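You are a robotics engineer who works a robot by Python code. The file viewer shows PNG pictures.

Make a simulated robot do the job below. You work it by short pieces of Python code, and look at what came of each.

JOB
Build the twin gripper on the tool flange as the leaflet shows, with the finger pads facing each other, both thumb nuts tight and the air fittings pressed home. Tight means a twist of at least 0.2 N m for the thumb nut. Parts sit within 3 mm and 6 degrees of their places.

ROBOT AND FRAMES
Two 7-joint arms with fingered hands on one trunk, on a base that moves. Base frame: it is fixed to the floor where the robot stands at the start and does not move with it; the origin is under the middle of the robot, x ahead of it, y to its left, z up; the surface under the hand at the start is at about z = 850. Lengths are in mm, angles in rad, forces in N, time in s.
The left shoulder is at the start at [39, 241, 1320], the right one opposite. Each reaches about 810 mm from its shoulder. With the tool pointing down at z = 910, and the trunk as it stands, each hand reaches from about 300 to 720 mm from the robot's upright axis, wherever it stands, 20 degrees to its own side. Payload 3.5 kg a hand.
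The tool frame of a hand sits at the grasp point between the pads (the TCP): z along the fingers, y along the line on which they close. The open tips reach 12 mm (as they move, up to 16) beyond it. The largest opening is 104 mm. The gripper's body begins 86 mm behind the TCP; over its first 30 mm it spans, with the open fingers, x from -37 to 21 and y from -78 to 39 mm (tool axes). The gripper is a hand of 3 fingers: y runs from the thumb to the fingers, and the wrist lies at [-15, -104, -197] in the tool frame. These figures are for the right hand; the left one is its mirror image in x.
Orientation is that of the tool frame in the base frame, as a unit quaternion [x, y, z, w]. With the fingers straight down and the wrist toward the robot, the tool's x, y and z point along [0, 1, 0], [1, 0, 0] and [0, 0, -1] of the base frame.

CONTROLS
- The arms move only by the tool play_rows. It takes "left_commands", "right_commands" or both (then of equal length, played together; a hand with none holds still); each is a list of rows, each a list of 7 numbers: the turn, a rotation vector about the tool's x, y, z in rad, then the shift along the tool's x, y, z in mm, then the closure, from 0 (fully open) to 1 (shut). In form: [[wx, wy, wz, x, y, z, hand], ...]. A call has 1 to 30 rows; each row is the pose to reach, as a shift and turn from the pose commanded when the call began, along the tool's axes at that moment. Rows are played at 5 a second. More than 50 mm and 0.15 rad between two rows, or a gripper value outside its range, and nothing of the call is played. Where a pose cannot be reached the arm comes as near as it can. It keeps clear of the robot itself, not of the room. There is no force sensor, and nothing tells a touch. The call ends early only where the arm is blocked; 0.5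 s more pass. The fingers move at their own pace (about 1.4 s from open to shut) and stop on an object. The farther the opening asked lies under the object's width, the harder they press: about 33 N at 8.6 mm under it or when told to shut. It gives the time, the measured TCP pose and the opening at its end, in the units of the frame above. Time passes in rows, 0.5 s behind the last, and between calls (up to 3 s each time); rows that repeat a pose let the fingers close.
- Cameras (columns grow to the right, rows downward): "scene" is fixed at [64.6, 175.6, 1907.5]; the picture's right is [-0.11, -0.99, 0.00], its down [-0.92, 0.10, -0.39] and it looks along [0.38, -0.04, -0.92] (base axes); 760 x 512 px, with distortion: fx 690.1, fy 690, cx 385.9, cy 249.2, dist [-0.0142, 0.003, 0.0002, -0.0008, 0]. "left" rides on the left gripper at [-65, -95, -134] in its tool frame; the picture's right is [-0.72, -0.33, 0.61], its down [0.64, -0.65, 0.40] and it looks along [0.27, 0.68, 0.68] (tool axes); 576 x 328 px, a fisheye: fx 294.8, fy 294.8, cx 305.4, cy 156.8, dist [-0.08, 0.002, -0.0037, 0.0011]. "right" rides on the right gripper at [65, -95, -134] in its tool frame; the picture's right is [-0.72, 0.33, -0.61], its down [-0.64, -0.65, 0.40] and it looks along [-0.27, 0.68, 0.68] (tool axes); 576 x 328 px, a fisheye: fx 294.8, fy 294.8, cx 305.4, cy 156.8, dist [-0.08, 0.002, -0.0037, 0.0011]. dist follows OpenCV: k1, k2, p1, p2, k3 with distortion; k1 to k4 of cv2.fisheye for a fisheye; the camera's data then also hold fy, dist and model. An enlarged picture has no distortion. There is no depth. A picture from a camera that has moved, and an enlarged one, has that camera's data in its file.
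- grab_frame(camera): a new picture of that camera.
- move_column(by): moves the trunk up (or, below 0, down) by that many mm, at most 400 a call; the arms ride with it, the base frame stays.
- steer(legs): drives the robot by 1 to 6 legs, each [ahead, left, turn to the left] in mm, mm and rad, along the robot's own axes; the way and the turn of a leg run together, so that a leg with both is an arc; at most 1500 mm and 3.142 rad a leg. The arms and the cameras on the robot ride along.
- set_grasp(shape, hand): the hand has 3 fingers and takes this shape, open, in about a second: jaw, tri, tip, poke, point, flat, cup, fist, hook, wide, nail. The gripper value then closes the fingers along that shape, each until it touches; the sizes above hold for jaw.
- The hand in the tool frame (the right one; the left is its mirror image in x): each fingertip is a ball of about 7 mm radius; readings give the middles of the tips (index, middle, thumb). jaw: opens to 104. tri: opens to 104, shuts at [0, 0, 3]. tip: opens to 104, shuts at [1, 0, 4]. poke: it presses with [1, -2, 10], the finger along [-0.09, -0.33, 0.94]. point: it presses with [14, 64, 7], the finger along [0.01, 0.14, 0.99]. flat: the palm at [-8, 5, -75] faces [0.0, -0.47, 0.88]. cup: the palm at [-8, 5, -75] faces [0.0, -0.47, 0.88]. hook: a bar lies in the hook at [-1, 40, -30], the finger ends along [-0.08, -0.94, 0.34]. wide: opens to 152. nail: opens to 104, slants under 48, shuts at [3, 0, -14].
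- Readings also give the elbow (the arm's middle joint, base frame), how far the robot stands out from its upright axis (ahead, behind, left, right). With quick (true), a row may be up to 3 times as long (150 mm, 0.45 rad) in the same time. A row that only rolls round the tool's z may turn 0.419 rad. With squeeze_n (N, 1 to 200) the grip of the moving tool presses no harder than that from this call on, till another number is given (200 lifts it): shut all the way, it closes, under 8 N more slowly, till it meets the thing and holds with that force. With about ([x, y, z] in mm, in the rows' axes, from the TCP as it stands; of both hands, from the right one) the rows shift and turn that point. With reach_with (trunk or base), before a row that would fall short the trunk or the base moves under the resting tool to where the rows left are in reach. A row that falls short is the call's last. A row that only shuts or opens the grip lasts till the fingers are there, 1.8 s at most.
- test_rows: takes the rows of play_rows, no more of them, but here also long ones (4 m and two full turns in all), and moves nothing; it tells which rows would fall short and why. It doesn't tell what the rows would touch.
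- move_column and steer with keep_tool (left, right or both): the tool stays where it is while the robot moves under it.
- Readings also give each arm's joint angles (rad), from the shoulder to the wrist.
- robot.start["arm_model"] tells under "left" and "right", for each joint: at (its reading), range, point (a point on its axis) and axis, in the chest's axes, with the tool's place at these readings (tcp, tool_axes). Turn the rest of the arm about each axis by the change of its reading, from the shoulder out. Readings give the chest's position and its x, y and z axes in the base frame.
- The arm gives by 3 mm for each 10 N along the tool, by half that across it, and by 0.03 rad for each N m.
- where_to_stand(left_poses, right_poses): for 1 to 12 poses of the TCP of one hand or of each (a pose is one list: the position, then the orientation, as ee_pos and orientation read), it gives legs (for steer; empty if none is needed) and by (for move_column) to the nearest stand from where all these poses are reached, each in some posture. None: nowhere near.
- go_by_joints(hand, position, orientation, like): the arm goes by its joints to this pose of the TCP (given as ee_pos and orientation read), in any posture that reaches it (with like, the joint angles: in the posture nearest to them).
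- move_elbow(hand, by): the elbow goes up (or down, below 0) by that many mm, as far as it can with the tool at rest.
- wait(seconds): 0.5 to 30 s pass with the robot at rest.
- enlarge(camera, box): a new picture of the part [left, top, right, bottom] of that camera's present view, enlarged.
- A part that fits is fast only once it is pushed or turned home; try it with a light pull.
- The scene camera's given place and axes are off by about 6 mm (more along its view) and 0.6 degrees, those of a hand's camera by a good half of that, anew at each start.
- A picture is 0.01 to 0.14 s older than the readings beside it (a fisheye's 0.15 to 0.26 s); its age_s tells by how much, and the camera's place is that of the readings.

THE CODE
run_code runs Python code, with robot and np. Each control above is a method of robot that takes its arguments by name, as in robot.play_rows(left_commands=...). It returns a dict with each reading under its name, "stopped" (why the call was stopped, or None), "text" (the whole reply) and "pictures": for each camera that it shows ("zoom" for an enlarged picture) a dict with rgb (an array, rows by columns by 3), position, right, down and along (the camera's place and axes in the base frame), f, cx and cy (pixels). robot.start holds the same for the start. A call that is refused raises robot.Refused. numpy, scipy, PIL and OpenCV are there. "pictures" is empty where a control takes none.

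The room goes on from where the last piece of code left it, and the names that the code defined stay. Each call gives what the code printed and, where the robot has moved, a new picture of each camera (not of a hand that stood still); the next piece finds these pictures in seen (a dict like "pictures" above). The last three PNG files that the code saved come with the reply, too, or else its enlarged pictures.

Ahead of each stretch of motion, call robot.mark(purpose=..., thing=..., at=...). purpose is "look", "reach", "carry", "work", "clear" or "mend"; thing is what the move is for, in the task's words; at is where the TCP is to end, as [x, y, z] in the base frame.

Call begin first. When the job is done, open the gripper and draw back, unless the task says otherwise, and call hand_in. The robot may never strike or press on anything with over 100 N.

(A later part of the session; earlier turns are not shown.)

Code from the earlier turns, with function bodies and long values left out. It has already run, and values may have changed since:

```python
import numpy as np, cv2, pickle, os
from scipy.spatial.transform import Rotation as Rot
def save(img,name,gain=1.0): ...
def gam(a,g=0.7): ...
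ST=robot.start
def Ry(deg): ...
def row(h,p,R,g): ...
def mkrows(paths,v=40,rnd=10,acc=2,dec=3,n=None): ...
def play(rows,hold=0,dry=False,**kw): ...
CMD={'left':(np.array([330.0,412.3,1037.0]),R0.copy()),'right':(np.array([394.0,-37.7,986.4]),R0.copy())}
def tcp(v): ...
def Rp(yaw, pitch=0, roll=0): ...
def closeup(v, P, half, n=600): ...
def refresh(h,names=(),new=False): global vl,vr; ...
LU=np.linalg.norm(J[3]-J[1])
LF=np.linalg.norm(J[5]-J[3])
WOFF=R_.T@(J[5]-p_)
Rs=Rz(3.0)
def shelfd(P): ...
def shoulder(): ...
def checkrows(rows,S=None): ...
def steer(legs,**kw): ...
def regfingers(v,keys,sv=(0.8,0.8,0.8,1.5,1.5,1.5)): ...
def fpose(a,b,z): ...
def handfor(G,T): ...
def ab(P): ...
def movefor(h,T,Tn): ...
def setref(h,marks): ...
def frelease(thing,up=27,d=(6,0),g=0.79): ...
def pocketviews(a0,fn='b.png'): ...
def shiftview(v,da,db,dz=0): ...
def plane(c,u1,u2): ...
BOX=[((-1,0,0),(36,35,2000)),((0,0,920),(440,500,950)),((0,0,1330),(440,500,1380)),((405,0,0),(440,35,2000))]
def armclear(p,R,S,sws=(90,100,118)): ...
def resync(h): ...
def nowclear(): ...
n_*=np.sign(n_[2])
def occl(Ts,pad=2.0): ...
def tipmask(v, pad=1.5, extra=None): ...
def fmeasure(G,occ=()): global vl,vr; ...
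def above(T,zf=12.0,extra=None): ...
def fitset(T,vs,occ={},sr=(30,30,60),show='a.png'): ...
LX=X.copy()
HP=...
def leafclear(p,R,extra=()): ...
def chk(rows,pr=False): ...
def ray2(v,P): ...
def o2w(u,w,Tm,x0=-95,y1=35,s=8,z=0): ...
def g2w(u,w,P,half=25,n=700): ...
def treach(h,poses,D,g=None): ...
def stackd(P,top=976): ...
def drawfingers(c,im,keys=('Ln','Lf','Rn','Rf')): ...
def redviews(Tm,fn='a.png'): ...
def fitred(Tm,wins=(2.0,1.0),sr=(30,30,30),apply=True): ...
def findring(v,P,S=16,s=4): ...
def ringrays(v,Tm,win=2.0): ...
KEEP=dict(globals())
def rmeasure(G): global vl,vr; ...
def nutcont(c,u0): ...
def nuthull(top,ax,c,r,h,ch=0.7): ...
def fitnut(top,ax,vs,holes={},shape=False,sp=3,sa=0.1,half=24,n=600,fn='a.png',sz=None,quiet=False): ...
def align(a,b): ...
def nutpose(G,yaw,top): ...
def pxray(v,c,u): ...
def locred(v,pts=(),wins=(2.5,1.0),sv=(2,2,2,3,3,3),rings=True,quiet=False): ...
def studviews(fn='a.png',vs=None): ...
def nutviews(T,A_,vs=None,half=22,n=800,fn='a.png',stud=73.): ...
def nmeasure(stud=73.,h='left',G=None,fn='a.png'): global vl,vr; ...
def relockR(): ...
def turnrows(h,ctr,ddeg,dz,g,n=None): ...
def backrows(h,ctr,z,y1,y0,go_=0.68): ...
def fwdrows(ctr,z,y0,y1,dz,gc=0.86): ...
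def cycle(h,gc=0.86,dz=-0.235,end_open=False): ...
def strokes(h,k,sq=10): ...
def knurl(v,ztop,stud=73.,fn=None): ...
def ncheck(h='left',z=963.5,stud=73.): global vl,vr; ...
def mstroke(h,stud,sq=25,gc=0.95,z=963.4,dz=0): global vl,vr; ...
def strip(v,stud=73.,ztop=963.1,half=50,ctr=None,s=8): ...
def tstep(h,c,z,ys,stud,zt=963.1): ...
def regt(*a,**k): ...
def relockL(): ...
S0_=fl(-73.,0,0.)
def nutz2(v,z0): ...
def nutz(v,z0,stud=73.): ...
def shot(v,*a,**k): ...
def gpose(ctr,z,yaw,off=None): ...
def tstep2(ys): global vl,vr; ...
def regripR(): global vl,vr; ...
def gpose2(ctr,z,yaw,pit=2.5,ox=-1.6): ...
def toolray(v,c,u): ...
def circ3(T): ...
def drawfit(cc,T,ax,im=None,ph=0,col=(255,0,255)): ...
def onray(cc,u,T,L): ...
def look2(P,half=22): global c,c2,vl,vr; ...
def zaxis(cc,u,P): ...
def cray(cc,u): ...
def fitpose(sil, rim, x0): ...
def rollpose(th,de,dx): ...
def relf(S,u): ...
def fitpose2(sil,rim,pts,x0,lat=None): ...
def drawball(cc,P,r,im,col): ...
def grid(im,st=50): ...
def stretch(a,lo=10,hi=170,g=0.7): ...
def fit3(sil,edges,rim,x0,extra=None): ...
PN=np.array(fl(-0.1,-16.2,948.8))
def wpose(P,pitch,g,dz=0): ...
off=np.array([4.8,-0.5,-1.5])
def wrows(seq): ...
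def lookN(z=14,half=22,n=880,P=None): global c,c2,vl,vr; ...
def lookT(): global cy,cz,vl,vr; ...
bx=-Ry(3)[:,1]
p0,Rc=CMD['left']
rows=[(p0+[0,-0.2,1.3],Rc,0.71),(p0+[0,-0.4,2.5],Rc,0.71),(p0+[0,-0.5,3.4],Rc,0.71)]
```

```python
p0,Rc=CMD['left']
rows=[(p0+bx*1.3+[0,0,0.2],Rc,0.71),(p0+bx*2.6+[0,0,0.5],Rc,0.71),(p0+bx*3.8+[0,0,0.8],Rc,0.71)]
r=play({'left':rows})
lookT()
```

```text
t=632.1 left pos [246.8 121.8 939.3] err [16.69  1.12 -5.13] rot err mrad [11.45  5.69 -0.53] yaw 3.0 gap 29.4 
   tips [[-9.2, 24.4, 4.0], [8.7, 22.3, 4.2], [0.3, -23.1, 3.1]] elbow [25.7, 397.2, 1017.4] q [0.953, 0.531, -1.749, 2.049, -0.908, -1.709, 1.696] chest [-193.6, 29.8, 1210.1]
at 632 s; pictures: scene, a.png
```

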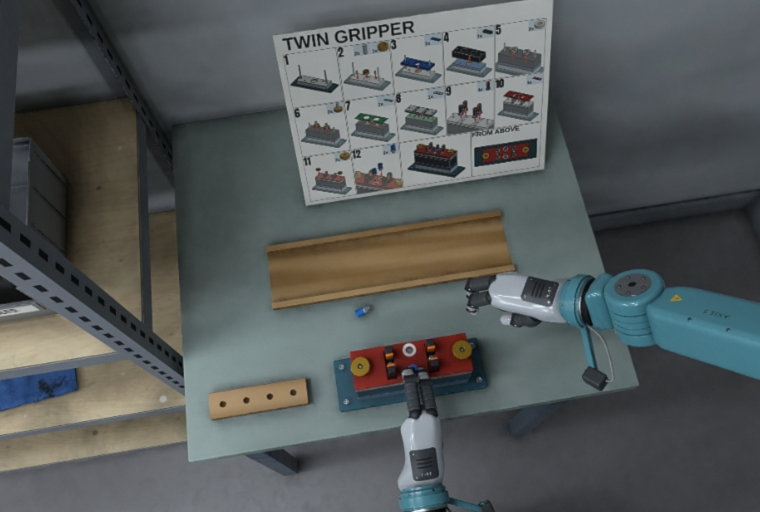

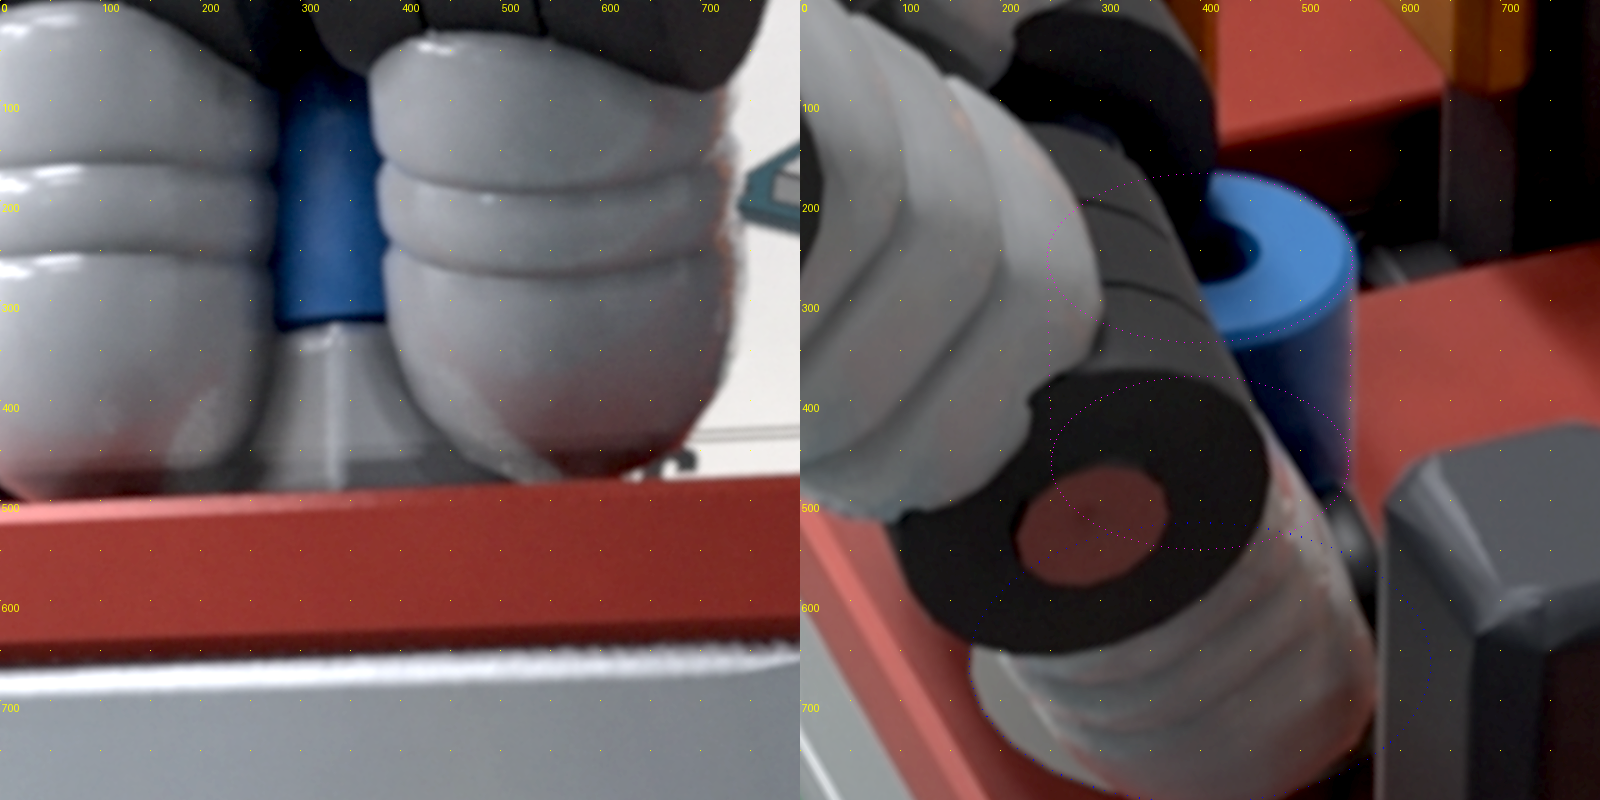

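```python
p0,Rc=CMD['left']; A0=np.array(ST['left_ee_pos'],float); defl=A0-p0
def yawrows(piv,angs,A0,R0,defl,g=0.71):
    out=[]
    for a in angs:
        Rr=Rot.from_euler('z',a,degrees=True).as_matrix(); out.append((piv+Rr@(A0-piv)-defl,Rr@R0,g))
    return out
rows=yawrows(PN+[-1.5,5.8,0],(-3,-6.5,-10,-12),A0,Rc,defl)
print([r_[0].round(1) for r_ in rows],chk(rows))
t=robot.test_rows(left_commands=[row('left',p,R_,g_) for p,R_,g_ in rows])['text']; print(t[:100])
if t.startswith('every'):
    r=play({'left':rows}); lookT()
```

```text
[array([229.9, 121.6, 944.4]), array([229.7, 122.7, 944.4]), array([229.5, 123.9, 944.4]), array([229.5, 124.5, 944.4])] (4, np.float64(324.0), np.float64(335.0), np.float64(168.0), np.float64(351.0))
every row is in reach
left fingertips at the last pose, as now bent (base frame): [[249.0, 113.0, 96
t=633.4 left pos [246.9 124.4 939.9] err [17.4  -0.11 -4.53] rot err mrad [10.83 10.06  5.41] yaw -9.0 gap 29.8 
   tips [[-9.6, 22.0, 4.2], [9.5, 21.5, 3.0], [0.3, -23.1, 3.1]] elbow [13.2, 440.6, 1043.9] q [1.011, 0.689, -1.805, 2.114, -0.935, -1.47, 1.812] chest [-193.4, 29.6, 1210.2]
at 634 s; pictures: scene, left, a.png
```

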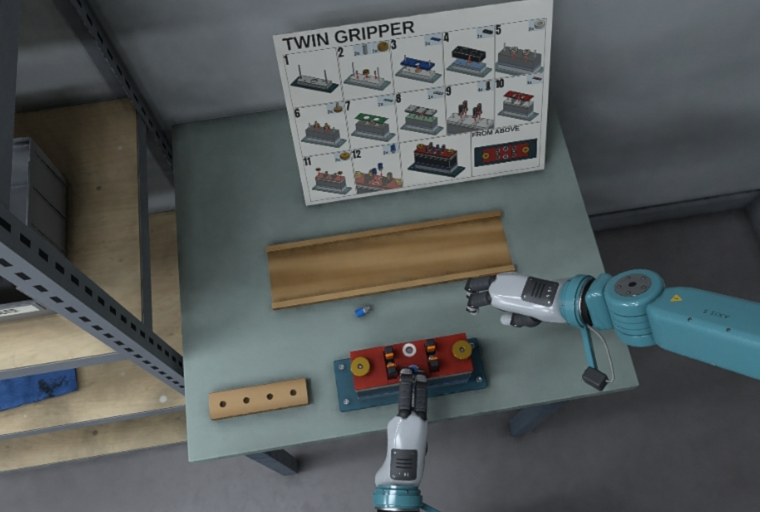

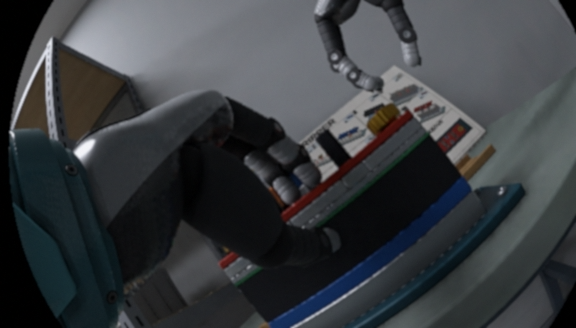

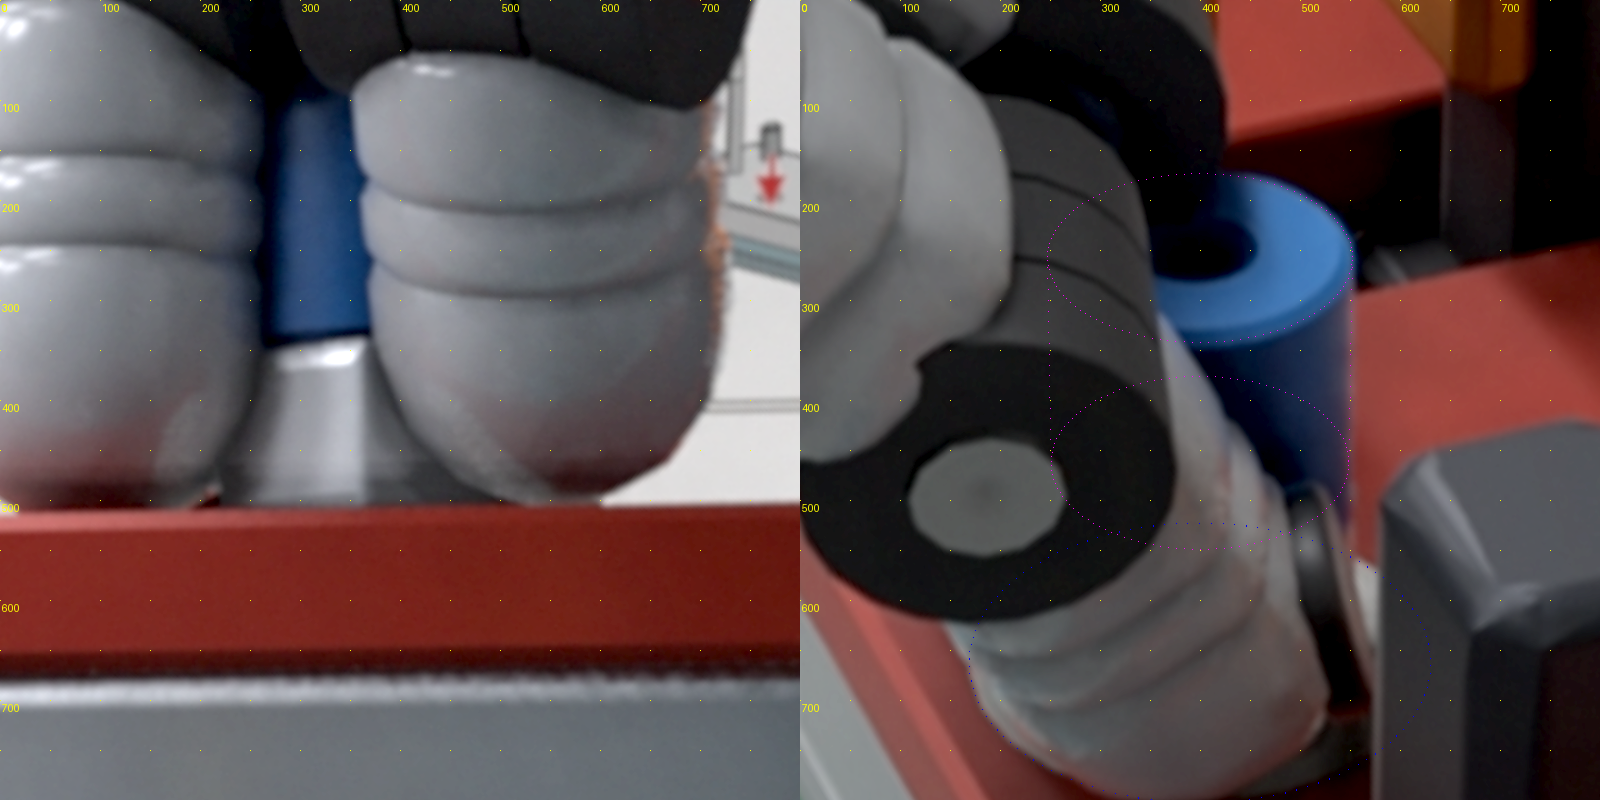

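```python
p0,Rc=CMD['left']; A0=np.array(ST['left_ee_pos'],float); defl=A0-p0-[0.6,0,0]
rows=yawrows(PN+[-2.5,-5.5,0],(3,6.5,10,13,14),A0,Rc,defl)
print([r_[0].round(1) for r_ in rows],chk(rows))
t=robot.test_rows(left_commands=[row('left',p,R_,g_) for p,R_,g_ in rows])['text']; print(t[:100])
if t.startswith('every'):
    r=play({'left':rows}); lookT()
```

```text
[array([229.6, 123.6, 944.4]), array([229.2, 122.5, 944.4]), array([228.8, 121.5, 944.4]), array([228.5, 120.5, 944.4]), array([228.4, 120.2, 944.4])] (5, np.float64(327.0), np.float64(343.0), np.float64(164.0), np.float64(351.0))
every row is in reach
left fingertips at the last pose, as now bent (base frame): [[250.0, 112.0, 95
t=635.0 left pos [244.  121.5 941.2] err [15.6   1.33 -3.23] rot err mrad [ 4.24  3.65 -2.2 ] yaw 5.0 gap 28.4 
   tips [[-9.8, 23.4, 4.1], [7.8, 22.4, 3.1], [0.3, -23.1, 3.1]] elbow [20.5, 392.8, 1008.0] q [0.911, 0.511, -1.709, 2.04, -0.93, -1.726, 1.667] chest [-193.6, 30.0, 1210.4]
at 635 s; pictures: scene, left, a.png
```

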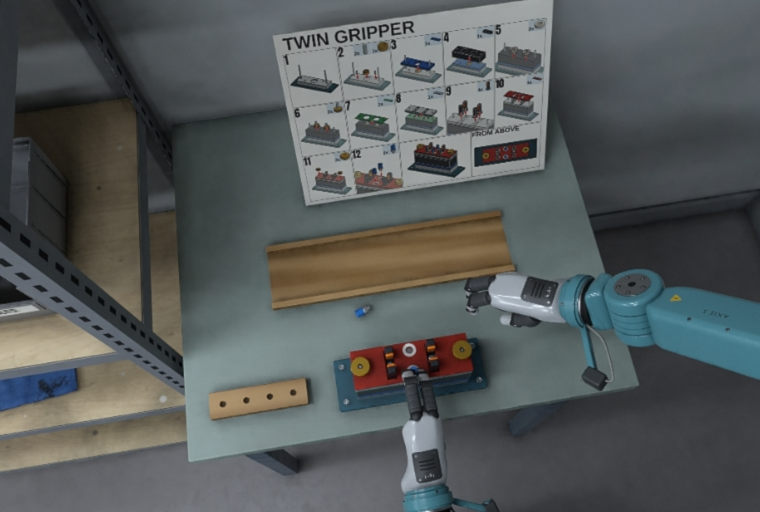

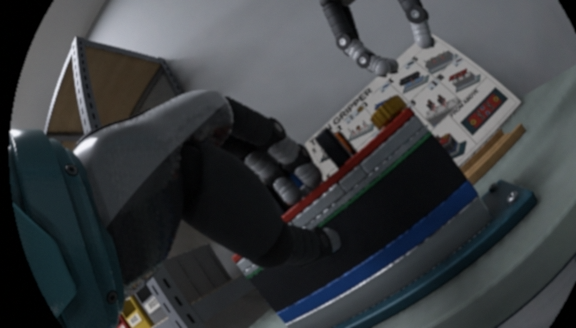

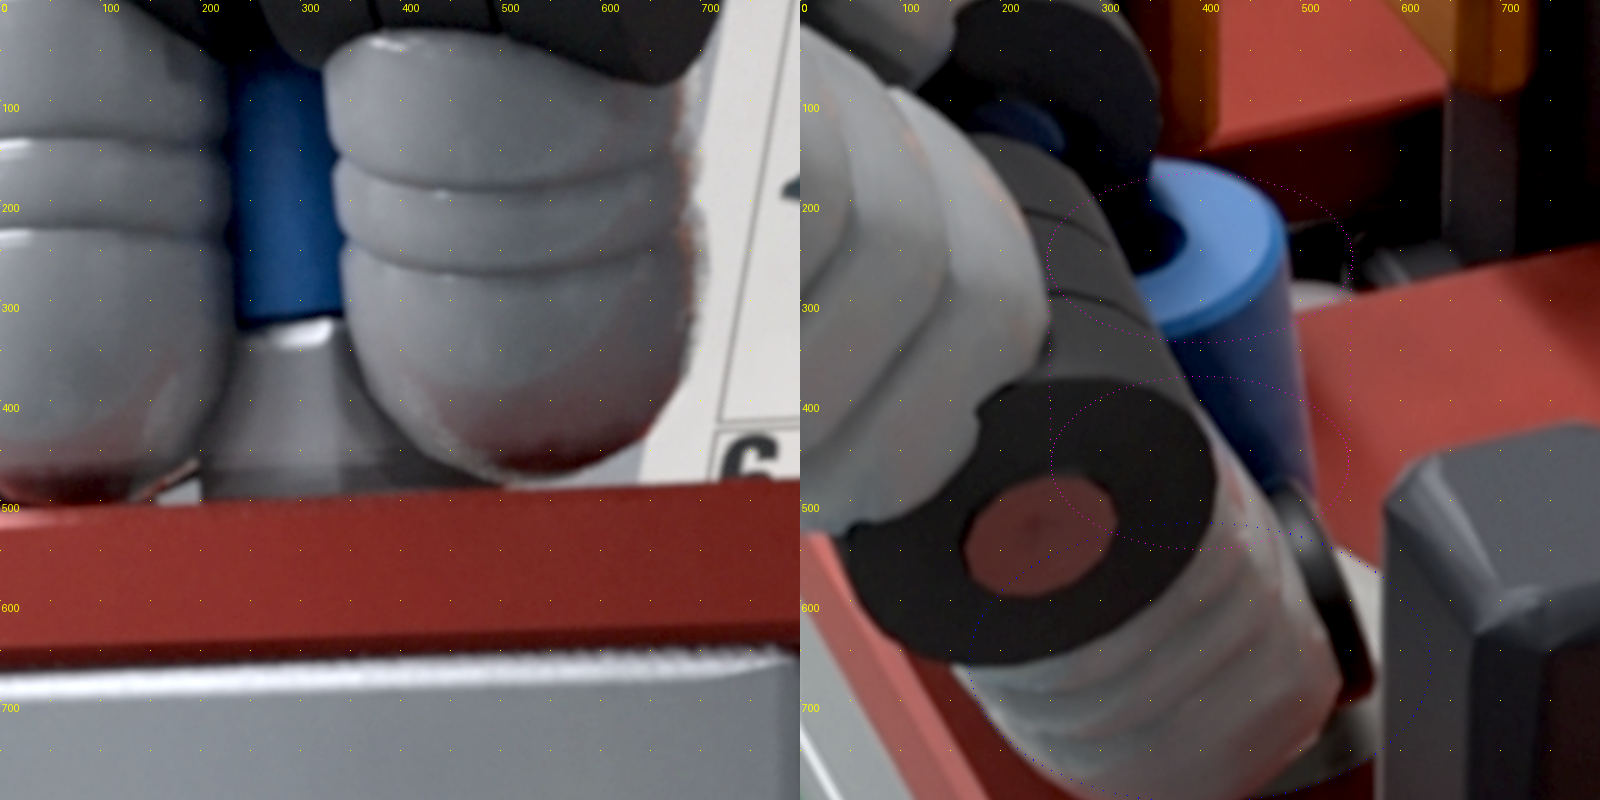

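```python
p0,Rc=CMD['left']
robot.mark(purpose='mend',thing='air fitting',at=[245.5,121.3,940.0])
tgt=np.array([239.9,121.6,940.0])
rows=[]
for f,dz in ((0.25,0),(0.5,0),(0.75,0),(1,0)):
    rows.append((p0+(tgt-p0)*f,Rp(5-f,58.3-2.3*f),0.71))
r=play({'left':rows}); lookT()
```

```text
t=636.2 left pos [248.4 121.  941. ] err [ 8.5 -0.6  1. ] rot err mrad [  1.35 -16.97   1.09] yaw 4.0 gap 28.4 
   tips [[-8.4, 20.1, 2.9], [8.6, 19.1, 4.1], [0.3, -23.1, 3.1]] elbow [18.0, 396.9, 1012.1] q [0.92, 0.524, -1.689, 2.047, -0.894, -1.689, 1.67] chest [-195.6, 29.5, 1209.9]
at 636 s; pictures: scene, left, a.png
```

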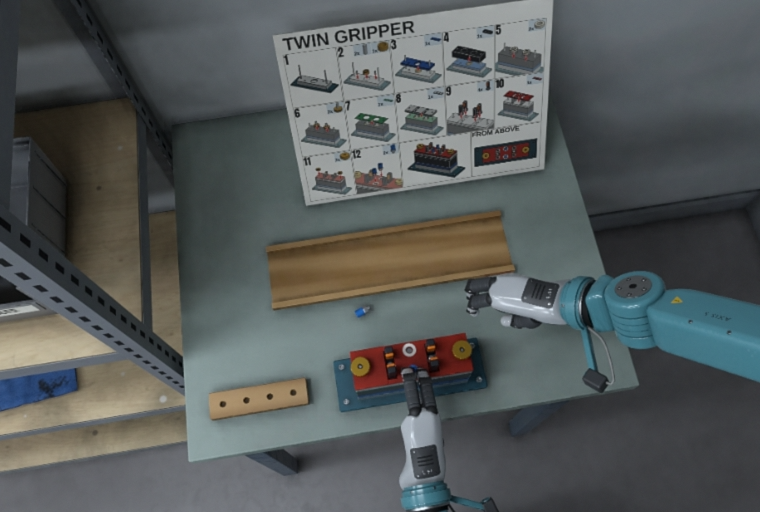

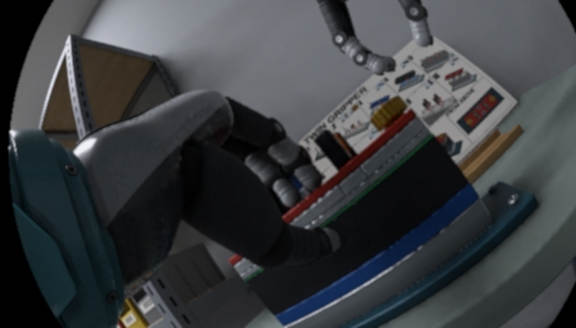

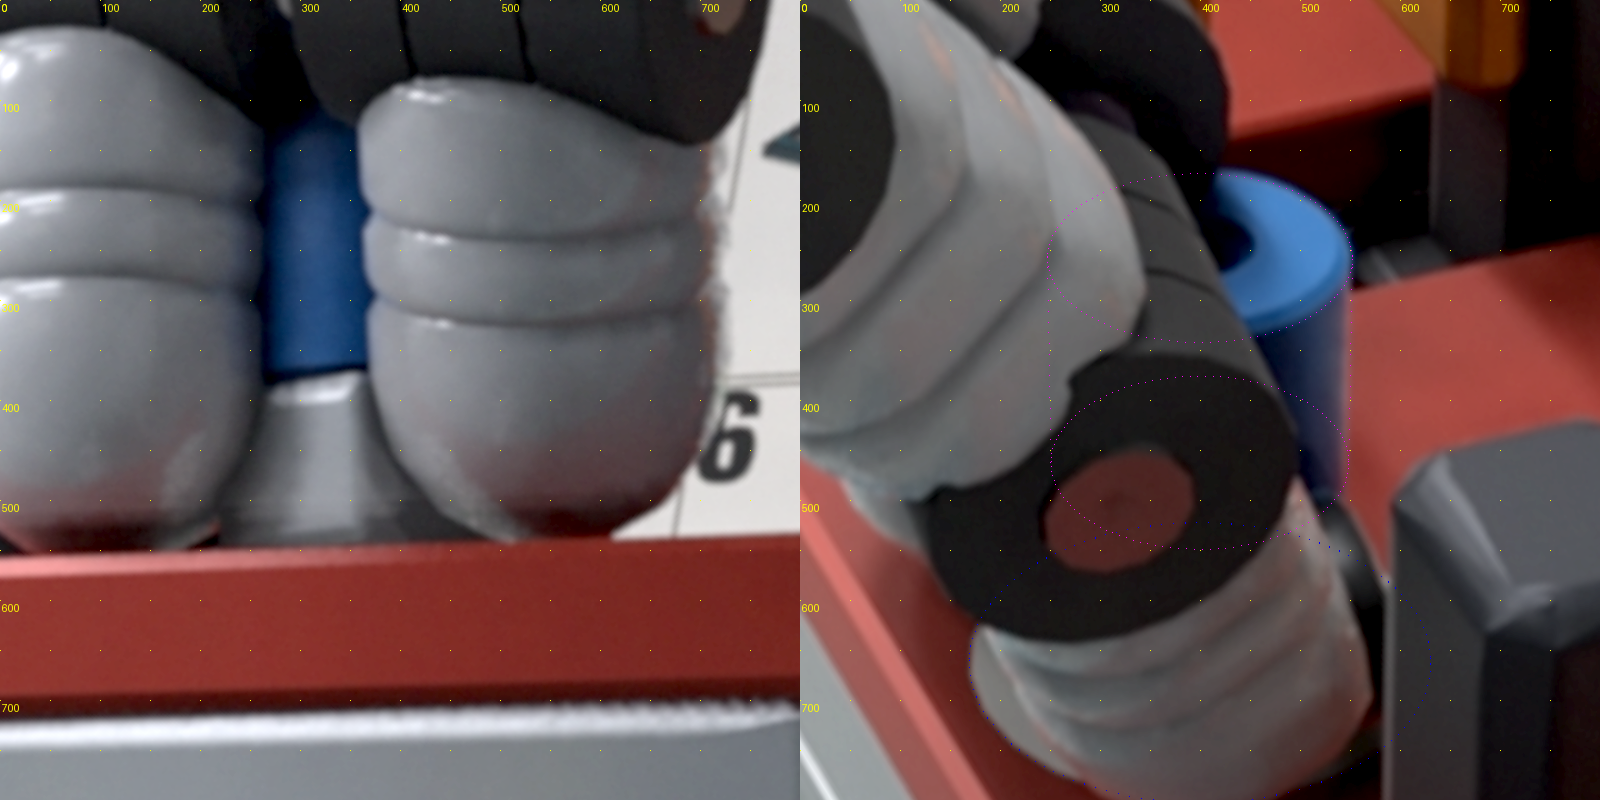

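```python
p0,Rc=CMD['left']
def force():
    d=np.array(ST['left_ee_pos'])-CMD['left'][0]-[5.6,-0.4,-1.9]; R_=CMD['left'][1]; return (R_@((R_.T@d)/[0.15,0.15,0.3])).round(0)
print(force())
rows=[(p0+[1.0,0,-1.2],Rc,0.71),(p0+[2.0,0,-2.4],Rc,0.71),(p0+[2.4,0,-3.2],Rc,0.71)]
r=play({'left':rows}); lookT(); print(force())
```

```text
[17. -1. 21.]
t=637.4 left pos [247.8 120.6 940.6] err [ 5.5 -1.   3.8] rot err mrad [ -0.41 -21.44   1.65] yaw 4.0 gap 27.9 
   tips [[-9.8, 21.2, 4.1], [8.7, 19.9, 3.6], [0.3, -23.1, 3.1]] elbow [20.0, 394.7, 1011.9] q [0.915, 0.522, -1.689, 2.04, -0.901, -1.689, 1.676] chest [-196.6, 29.6, 1211.6]
[ 8. -3. 32.]
at 637 s; pictures: scene, a.png
```

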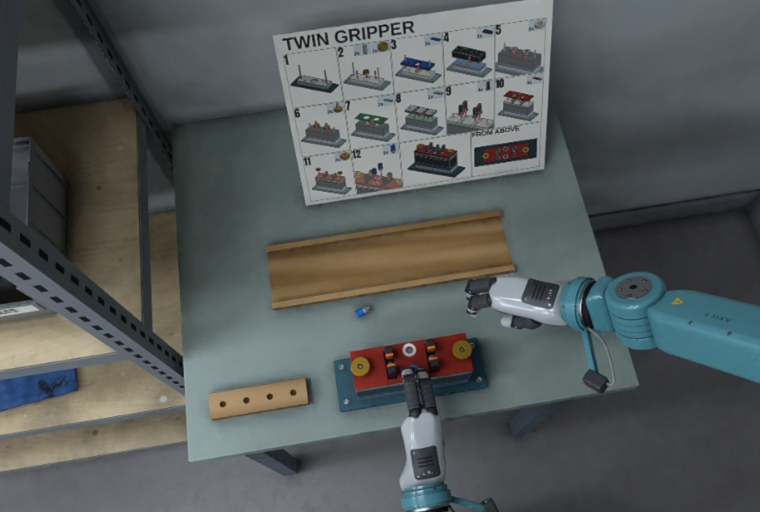

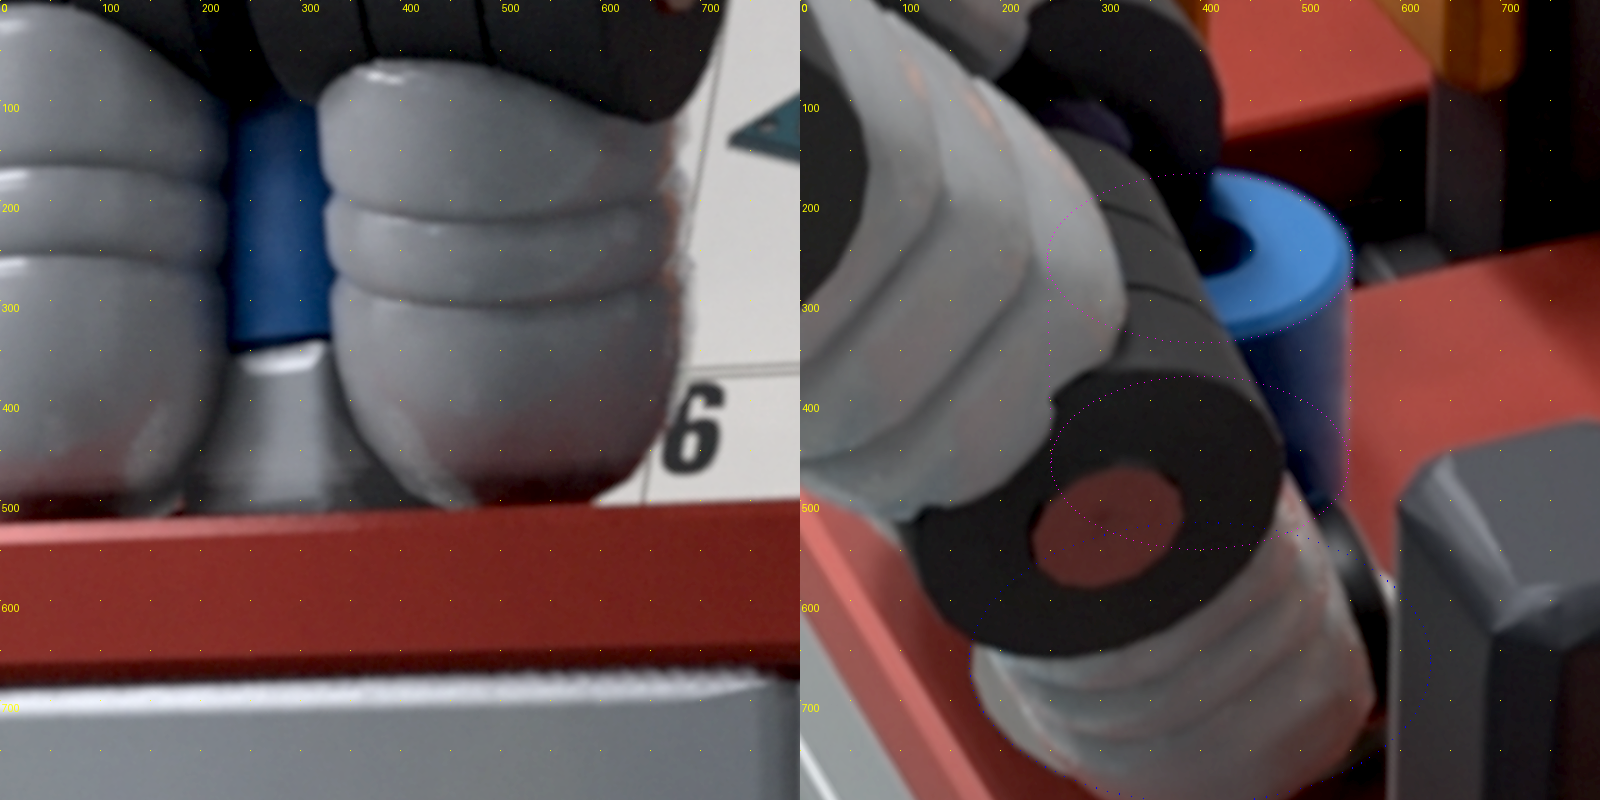

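```python
p0,Rc=CMD['left']
robot.mark(purpose='clear',thing='air fitting',at=[245,121,965])
rows=[(p0+[0.1,0,3],Rc,0.71),(p0+[0.0,0,5.7],Rc,0.71),(p0+[-0.5,0,7.7],Rc,0.71),(p0+[-1.0,0,9.7],Rc,0.71)]
r=play({'left':rows}); lookT(); print(force())
```

```text
t=638.7 left pos [247.6 121.1 942.2] err [ 6.3 -0.5 -4.3] rot err mrad [ 4.6  -0.37 -0.11] yaw 4.0 gap 27.4 
   tips [[-9.8, 21.2, 4.1], [8.9, 19.9, 4.4], [0.3, -23.1, 3.1]] elbow [16.5, 399.7, 1012.9] q [0.918, 0.529, -1.677, 2.066, -0.876, -1.688, 1.651] chest [-195.5, 29.7, 1208.8]
[ -1.  -1. -12.]
at 639 s; pictures: scene, a.png
```

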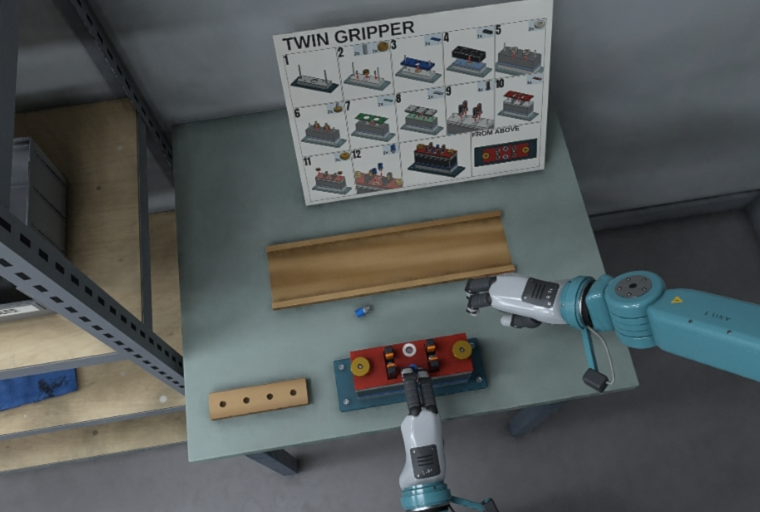

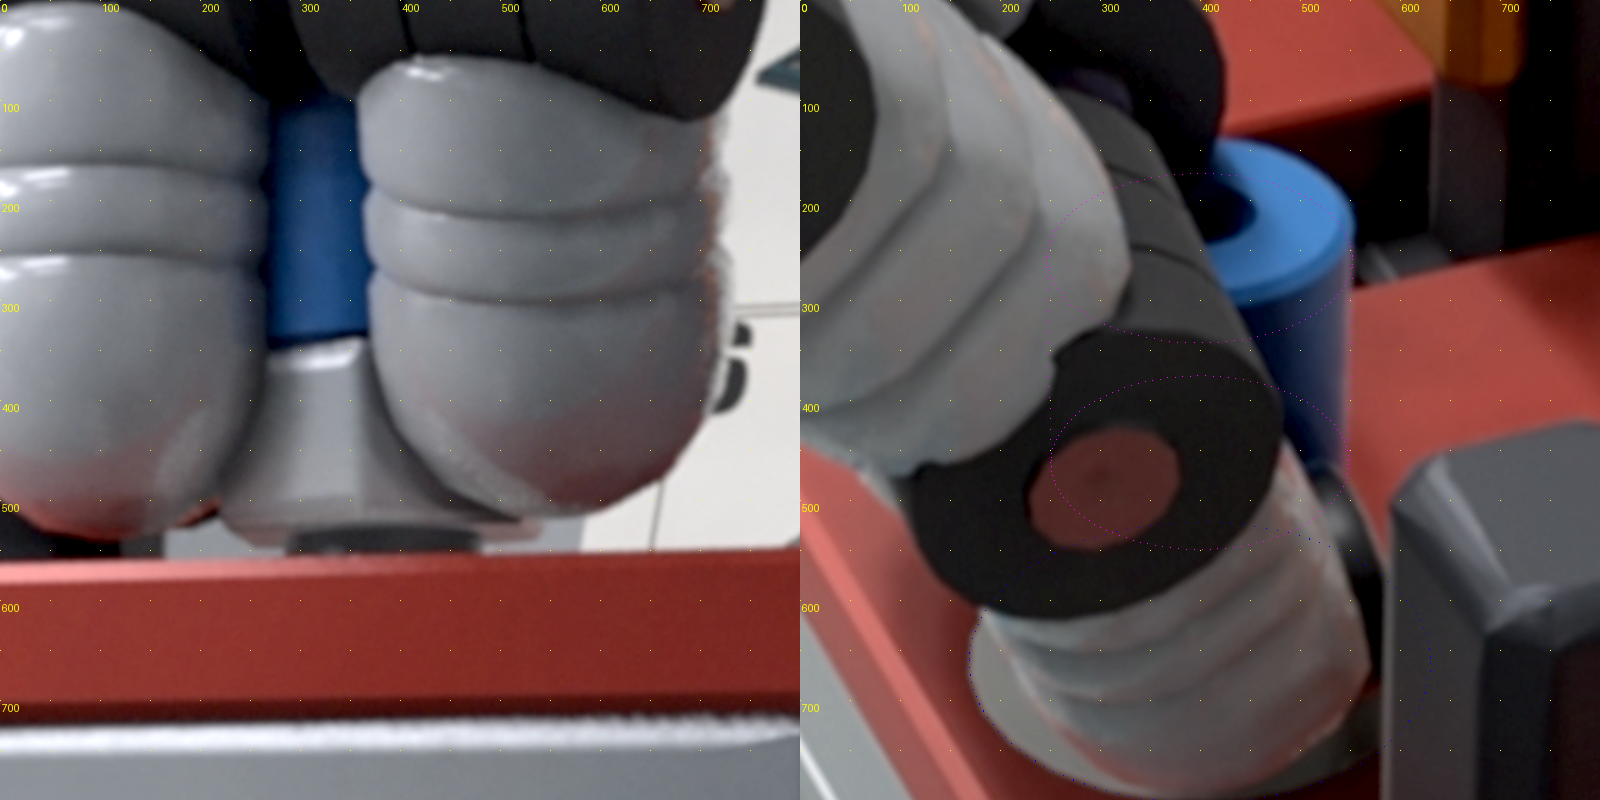

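```python
p0,Rc=CMD['left']; print(p0)
wps=[(p0+[0,0,16],Rc,0.71),(p0+[2,0,52],Rp(6,46),0.71),(np.array([290,170,1030.]),Rp(35,20),0.71),(np.array([372,218,975.]),Rp(78,2),0.71),(np.array([380,226,915.]),Rp(88,0),0.71),(np.array([380,226,884.]),Rp(88,0),0.71)]
rows=mkrows({'left':wps},v=30,rnd=15,acc=3,dec=3)['left']; print(len(rows),chk(rows))
def handpts(p,R_,g=0.71):
    o=52*(1-g)+8
    P=[(x,y,z) for x in (-18,18) for y,z in ((o,11),(o+18,-8),(o+25,-45))]+[(x,y,z) for x in (-10,10) for y,z in ((-o,12),(-o-22,-14),(-o-35,-55))]+[(0,o-10,18)]
    P+=[(x,y,z) for x in (-21,37) for y in (-78,39) for z in (-86,-116)]+[(-65+a,-95+b,-134+c_) for a in (-25,25) for b in (-25,25) for c_ in (-25,25)]
    return p+off+np.array(P,float)@R_.T
for r_ in rows: print(r_[0].round(),round(stackd(handpts(r_[0],r_[1])),0),end='; ')
def tst(rows,h='left'):
    out=[]
    return robot.test_rows(**{h+'_commands':[row(h,p,R_,g_) for p,R_,g_ in rows]})['text']
print(); print(tst(rows[:30]))
```

```text
[241.3 121.6 946.5]
24 (24, np.float64(298.0), np.float64(570.0), np.float64(-42.0), np.float64(192.0))
[241. 122. 951.] 0.0; [242. 122. 963.] 0.0; [242. 122. 981.] 2.0; [245. 123. 997.] 11.0; [ 251.  129. 1003.] 6.0; [ 257.  136. 1008.] 7.0; [ 264.  143. 1012.] 12.0; [ 271.  150. 1017.] 17.0; [ 277.  157. 1021.] 23.0; [ 284.  164. 1026.] 28.0; [ 291.  170. 1028.] 31.0; [ 301.  176. 1023.] 27.0; [ 310.  182. 1016.] 21.0; [ 320.  188. 1010.] 15.0; [ 330.  193. 1003.] 12.0; [340. 199. 997.] 19.0; [349. 205. 990.] 28.0; [359. 210. 984.] 36.0; [368. 216. 975.] 46.0; [374. 221. 955.] 55.0; [378. 224. 927.] 47.0; [380. 226. 903.] 37.0; [380. 226. 889.] 36.0; [380. 226. 884.] 36.0; 
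every row is in reach
left fingertips at the last pose, as now bent (base frame): [[396.0, 246.0, 878.0], [378.0, 246.0, 878.0], [385.0, 203.0, 879.0]]
at 639 s; pictures: scene
```

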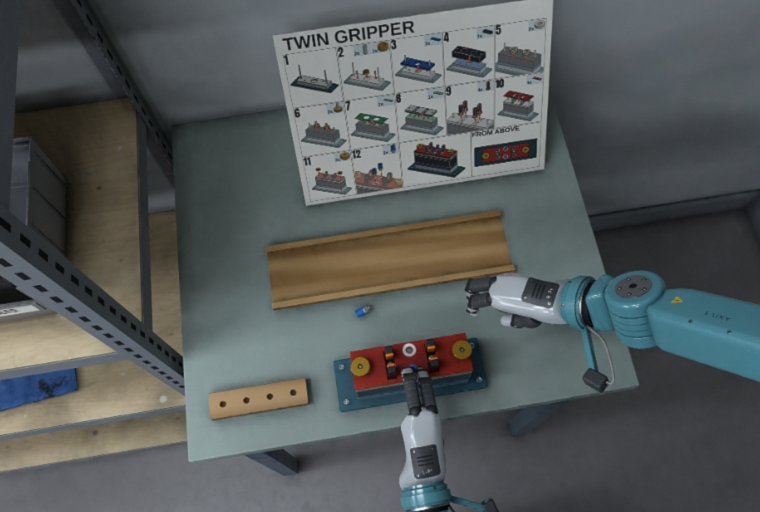

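```python
chk(rows,pr=True); print(shoulder(),LU,LF,WOFF)
```

```text
[241. 122. 951.] 4 336 [169. 168. 181.] 344
[242. 122. 963.] 4 326 [172. 173. 172.] 347
[242. 122. 981.] 5 309 [177. 185. 153.] 355
[245. 123. 997.] 7 298 [186. 188. 137.] 362
[ 251.  129. 1003.] 11 299 [188. 177. 129.] 364
[ 257.  136. 1008.] 16 306 [174. 168. 125.] 360
[ 264.  143. 1012.] 20 315 [158. 158. 122.] 357
[ 271.  150. 1017.] 24 326 [141. 141. 121.] 354
[ 277.  157. 1021.] 28 339 [122. 122. 119.] 350
[ 284.  164. 1026.] 32 355 [102. 102. 102.] 347
[ 291.  170. 1028.] 36 372 [81. 81. 81.] 341
[ 301.  176. 1023.] 41 391 [60. 60. 60.] 329
[ 310.  182. 1016.] 46 410 [39. 39. 39.] 317
[ 320.  188. 1010.] 51 429 [17. 17. 17.] 304
[ 330.  193. 1003.] 56 449 [-5. -5. -5.] 292
[340. 199. 997.] 61 469 [-27. -27. -27.] 280
[349. 205. 990.] 66 489 [-42. -42. -42.] 269
[359. 210. 984.] 71 508 [-38. -38. -38.] 258
[368. 216. 975.] 76 528 [-31. -31. -31.] 246
[374. 221. 955.] 81 544 [-18. -18. -18.] 232
[378. 224. 927.] 86 557 [-7. -7. -7.] 216
[380. 226. 903.] 88 566 [-1. -1. -1.] 202
[380. 226. 889.] 88 569 [-0. -0. -0.] 194
[380. 226. 884.] 88 570 [-0. -0. -0.] 192
[-175.15  270.16 1206.34] 302.96848222235457 279.9320108298196 [  15.07 -104.46 -197.29]
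at 639 s; pictures: none, as the robot has not moved
```

```python
print(BOX,S0_,Rs)
p,R_,_=rows[16]; W=p+R_@WOFF; print(W,[(np.linalg.norm(np.maximum(np.maximum(np.array(a)-(W-S0_)@Rs,(W-S0_)@Rs-np.array(b)),0))) for a,b in BOX])
print(armclear(p,R_,shoulder()))
```

```text
[((-1, 0, 0), (36, 35, 2000)), ((0, 0, 920), (440, 500, 950)), ((0, 0, 1330), (440, 500, 1380)), ((405, 0, 0), (440, 35, 2000))] [286.35  48.91   0.  ] [[ 1.   -0.05  0.  ]
 [ 0.05  1.    0.  ]
 [ 0.    0.    1.  ]]
[ 280.16   96.1  1173.1 ] [np.float64(12.74437044516952), np.float64(223.13075205522898), np.float64(156.94374996473996), np.float64(408.894739789802)]
(np.float64(488.57780737666724), array([-42., -42., -42.]))
at 639 s; pictures: none, as the robot has not moved
```

```python
print(type(KEEP), list(KEEP.keys())[:80] if hasattr(KEEP,'keys') else KEEP)
for k in ('S0_','Rs','BOX','LX','n_','HP'):
    if k in KEEP: print(k,KEEP[k])
print('now',LX,n_,HP.shape)
```

```text
<class 'dict'> ['robot', 'np', '__builtins__', 'seen', 'Image', 'zoom', 'p', 'time', 'datetime', 'os', '__warningregistry__', 'c', 'lib', 'cv2', 'pickle', 'ImageDraw', 'Rot', 'least_squares', 'camR', 'proj_c', 'proj', 'ray_c', 'ray', 'onz', 'tri', 'save', 'gam', 'S0', 'n', 'uv', 't0', 'zpix', 'tiles0', 'v', 'u', 'pl', 'ortho', 'grid', 'zpt', 'tl0', 'tr0', 'lib2', 'gaussian_filter1d', 'map_coordinates', 'sample', 'fitcirc', 'patch', 'showfit', 'sheet', 'T0', 'FE', 'fits', 'ims', 'r', 'pol', 'o', 'cu', 'cv_', 'F', 'MAN', 'OBS', 'VIEW', 'addobs', 'bundle', 'CAL', 'PT', 'ST', 'pose', 'tips', 'drawballs', 'ims2', 'TZ', 'h', 'tp', 'k', 'P', 'z', 'R0', 'Ry', 'yaw_of']
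S0_ [343. 501.   0.]
Rs [[ 1.   -0.05  0.  ]
 [ 0.05  1.    0.  ]
 [ 0.    0.    1.  ]]
BOX [((-1, 0, 0), (36, 35, 2000)), ((0, 0, 920), (440, 500, 950)), ((0, 0, 1330), (440, 500, 1380)), ((405, 0, 0), (440, 35, 2000))]
LX [ 745.69  271.17 1110.35]
n_ [-0.85 -0.05  0.52]
HP [[   0.    0.   12.]
 [ -18.   46.  -30.]
 [  18.   46.  -30.]
 [  37.   39.  -90.]
 [ -21.   39.  -90.]
 [   0.  -45.  -30.]
 [ -65.  -95. -134.]
 [ -85.  -95. -134.]]
now [ 745.69  271.17 1110.35] [-0.85 -0.05  0.52] (8, 3)
at 639 s; pictures: none, as the robot has not moved
```

```python
S0_=np.array([343.,501.,0.])
def Rlean(yaw,al,pitch=0):
    # al>0: the hand leans toward the tool's +x (its +x side goes down)
    R0_=Rp(yaw,pitch); best=None
    for sg in (1,-1):
        R_=R0_@Rot.from_euler('y',sg*al,degrees=True).as_matrix()
        if (-R_[:,2])@R0_[:,0]*np.sign(al or 1)>=0: best=R_
    return best
print(Rlean(0,50).round(2))
wps=[(p0+[0,0,16],Rc,0.71),(p0+[2,0,56],Rp(6,46),0.71),(np.array([288,178,1035.]),Rp(35,20),0.71),(np.array([362,245,980.]),Rp(78,2),0.71),(np.array([370,256,915.]),Rp(90,0),0.71),(np.array([370,256,884.]),Rp(90,0),0.71)]
rows=mkrows({'left':wps},v=30,rnd=15,acc=3,dec=3)['left']; print(len(rows),chk(rows)); print([round(stackd(handpts(r_[0],r_[1]))) for r_ in rows]); print(tst(rows))
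for P,ya in (([370,280,859],0),([370,280,859],15),([370,280,859],-15),([390,172,859],5),([390,172,859],21)):
    for al in (45,55):
        R_=Rlean(ya,al); p=np.array(P,float); print(P,ya,al,'wrist',(p+R_@WOFF).round(),chk([(p,R_,0.7)])[1:],round(stackd(handpts(p,R_,0.75),950)),tst([(p+[0,0,100],Ry(ya),0.7),(p,R_,0.7)]).split('\n')[0][:150])
```

```text
[[ 0.    1.    0.  ]
 [ 0.64  0.   -0.77]
 [-0.77  0.   -0.64]]
24 (24, np.float64(296.0), np.float64(557.0), np.float64(213.0), np.float64(199.0))
[0, 0, 4, 11, 9, 11, 16, 22, 28, 33, 36, 31, 25, 19, 14, 16, 25, 33, 40, 48, 43, 32, 30, 30]
every row is in reach
left fingertips at the last pose, as now bent (base frame): [[385.0, 276.0, 878.0], [367.0, 276.0, 878.0], [376.0, 233.0, 879.0]]
[370, 280, 859] 0 45 wrist [266. 430. 988.] (np.float64(517.0), np.float64(517.0), np.float64(49.0), np.float64(162.0)) 74 every row is in reach
[370, 280, 859] 0 55 wrist [266. 450. 960.] (np.float64(536.0), np.float64(536.0), np.float64(37.0), np.float64(159.0)) 74 every row is in reach
[370, 280, 859] 15 45 wrist [230. 398. 988.] (np.float64(478.0), np.float64(478.0), np.float64(97.0), np.float64(173.0)) 68 every row is in reach
[370, 280, 859] 15 55 wrist [225. 417. 960.] (np.float64(493.0), np.float64(493.0), np.float64(89.0), np.float64(171.0)) 71 every row is in reach
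[370, 280, 859] -15 45 wrist [308. 452. 988.] (np.float64(561.0), np.float64(561.0), np.float64(5.0), np.float64(153.0)) 76 every row is in reach
[370, 280, 859] -15 55 wrist [313. 471. 960.] (np.float64(583.0), np.float64(583.0), np.float64(-14.0), np.float64(150.0)) 76 left hand would fall short: row 2 (row 2: the arm is stretched; short by 4.0 mm and 0.035 rad; the last pose is in reach with the trunk moved by -100.
[390, 172, 859] 5 45 wrist [273. 312. 988.] (np.float64(500.0), np.float64(500.0), np.float64(146.0), np.float64(145.0)) 8 every row is in reach
[390, 172, 859] 5 55 wrist [271. 332. 960.] (np.float64(514.0), np.float64(514.0), np.float64(128.0), np.float64(142.0)) 16 every row is in reach
[390, 172, 859] 21 45 wrist [239. 275. 988.] (np.float64(468.0), np.float64(468.0), np.float64(182.0), np.float64(155.0)) 0 every row is in reach
[390, 172, 859] 21 55 wrist [231. 294. 960.] (np.float64(476.0), np.float64(476.0), np.float64(180.0), np.float64(152.0)) 0 every row is in reach
at 639 s; pictures: scene
```

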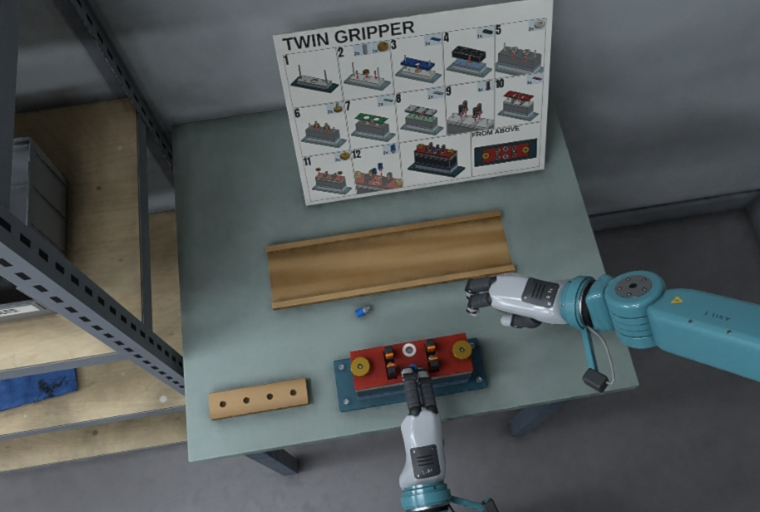

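```python
wps=[(p0+[0,0,16],Rc,0.71),(p0+[2,0,58],Rp(6,46),0.71),(np.array([286,180,1037.]),Rp(38,20),0.71),(np.array([354,250,980.]),Rp(82,2),0.71),(np.array([361,262,915.]),Rp(95,0),0.71),(np.array([361,262,880.]),Rp(95,0),0.71)]
rows=mkrows({'left':wps},v=30,rnd=15,acc=3,dec=3)['left']; print(len(rows),chk(rows)); print([round(stackd(handpts(r_[0],r_[1]))) for r_ in rows]); t=tst(rows); print(t)
if t.startswith('every'):
    robot.mark(purpose='mend',thing='air fitting',at=[365,262,872])
    r=play({'left':rows})
    vl=refresh('left',new=True); vr=refresh('right'); locred(vr,wins=(4,2,1.0))
    pt,Rt=tcp(vl); P=pt+Rt@[0,18,10]
    c=closeup(vl,P,35,800); c2=closeup(vr,P,35,800); save(np.hstack([gam(c['rgb'],0.6),gam(c2['rgb'],0.6)]),'a.png')
```

```text
25 (25, np.float64(295.0), np.float64(557.0), np.float64(212.0), np.float64(204.0))
[0, 0, 5, 12, 10, 13, 17, 22, 28, 33, 38, 36, 30, 24, 18, 13, 15, 23, 32, 38, 45, 39, 29, 28, 28]
every row is in reach
left fingertips at the last pose, as now bent (base frame): [[375.0, 283.0, 874.0], [357.0, 281.0, 874.0], [369.0, 239.0, 875.0]]
t=644.3 left pos [368.1 261.2 877.2] err [ 7.1 -0.8 -2.8] rot err mrad [ 4.    0.17 -3.23] yaw 95.0 gap 28.7 
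   tips [[-9.2, 22.3, 4.4], [9.3, 22.2, 3.9], [0.3, -23.1, 3.1]] elbow [89.6, 227.9, 1071.2] q [1.124, -0.112, -0.302, 0.705, -0.442, -1.887, 1.794] chest [-196.0, 30.0, 1208.6]
R380 e [-0.57 -0.53 -0.22 -1.78 -0.22  0.44] tcp-cmd [ 4.22 -0.24 -0.23] rings [0.52, 0.81] long1:24:-0.12 short1:16:0.00 long-1:39:0.00 short-1:11:-0.10 pts [0.03]
at 644 s; pictures: scene, left, a.png
```

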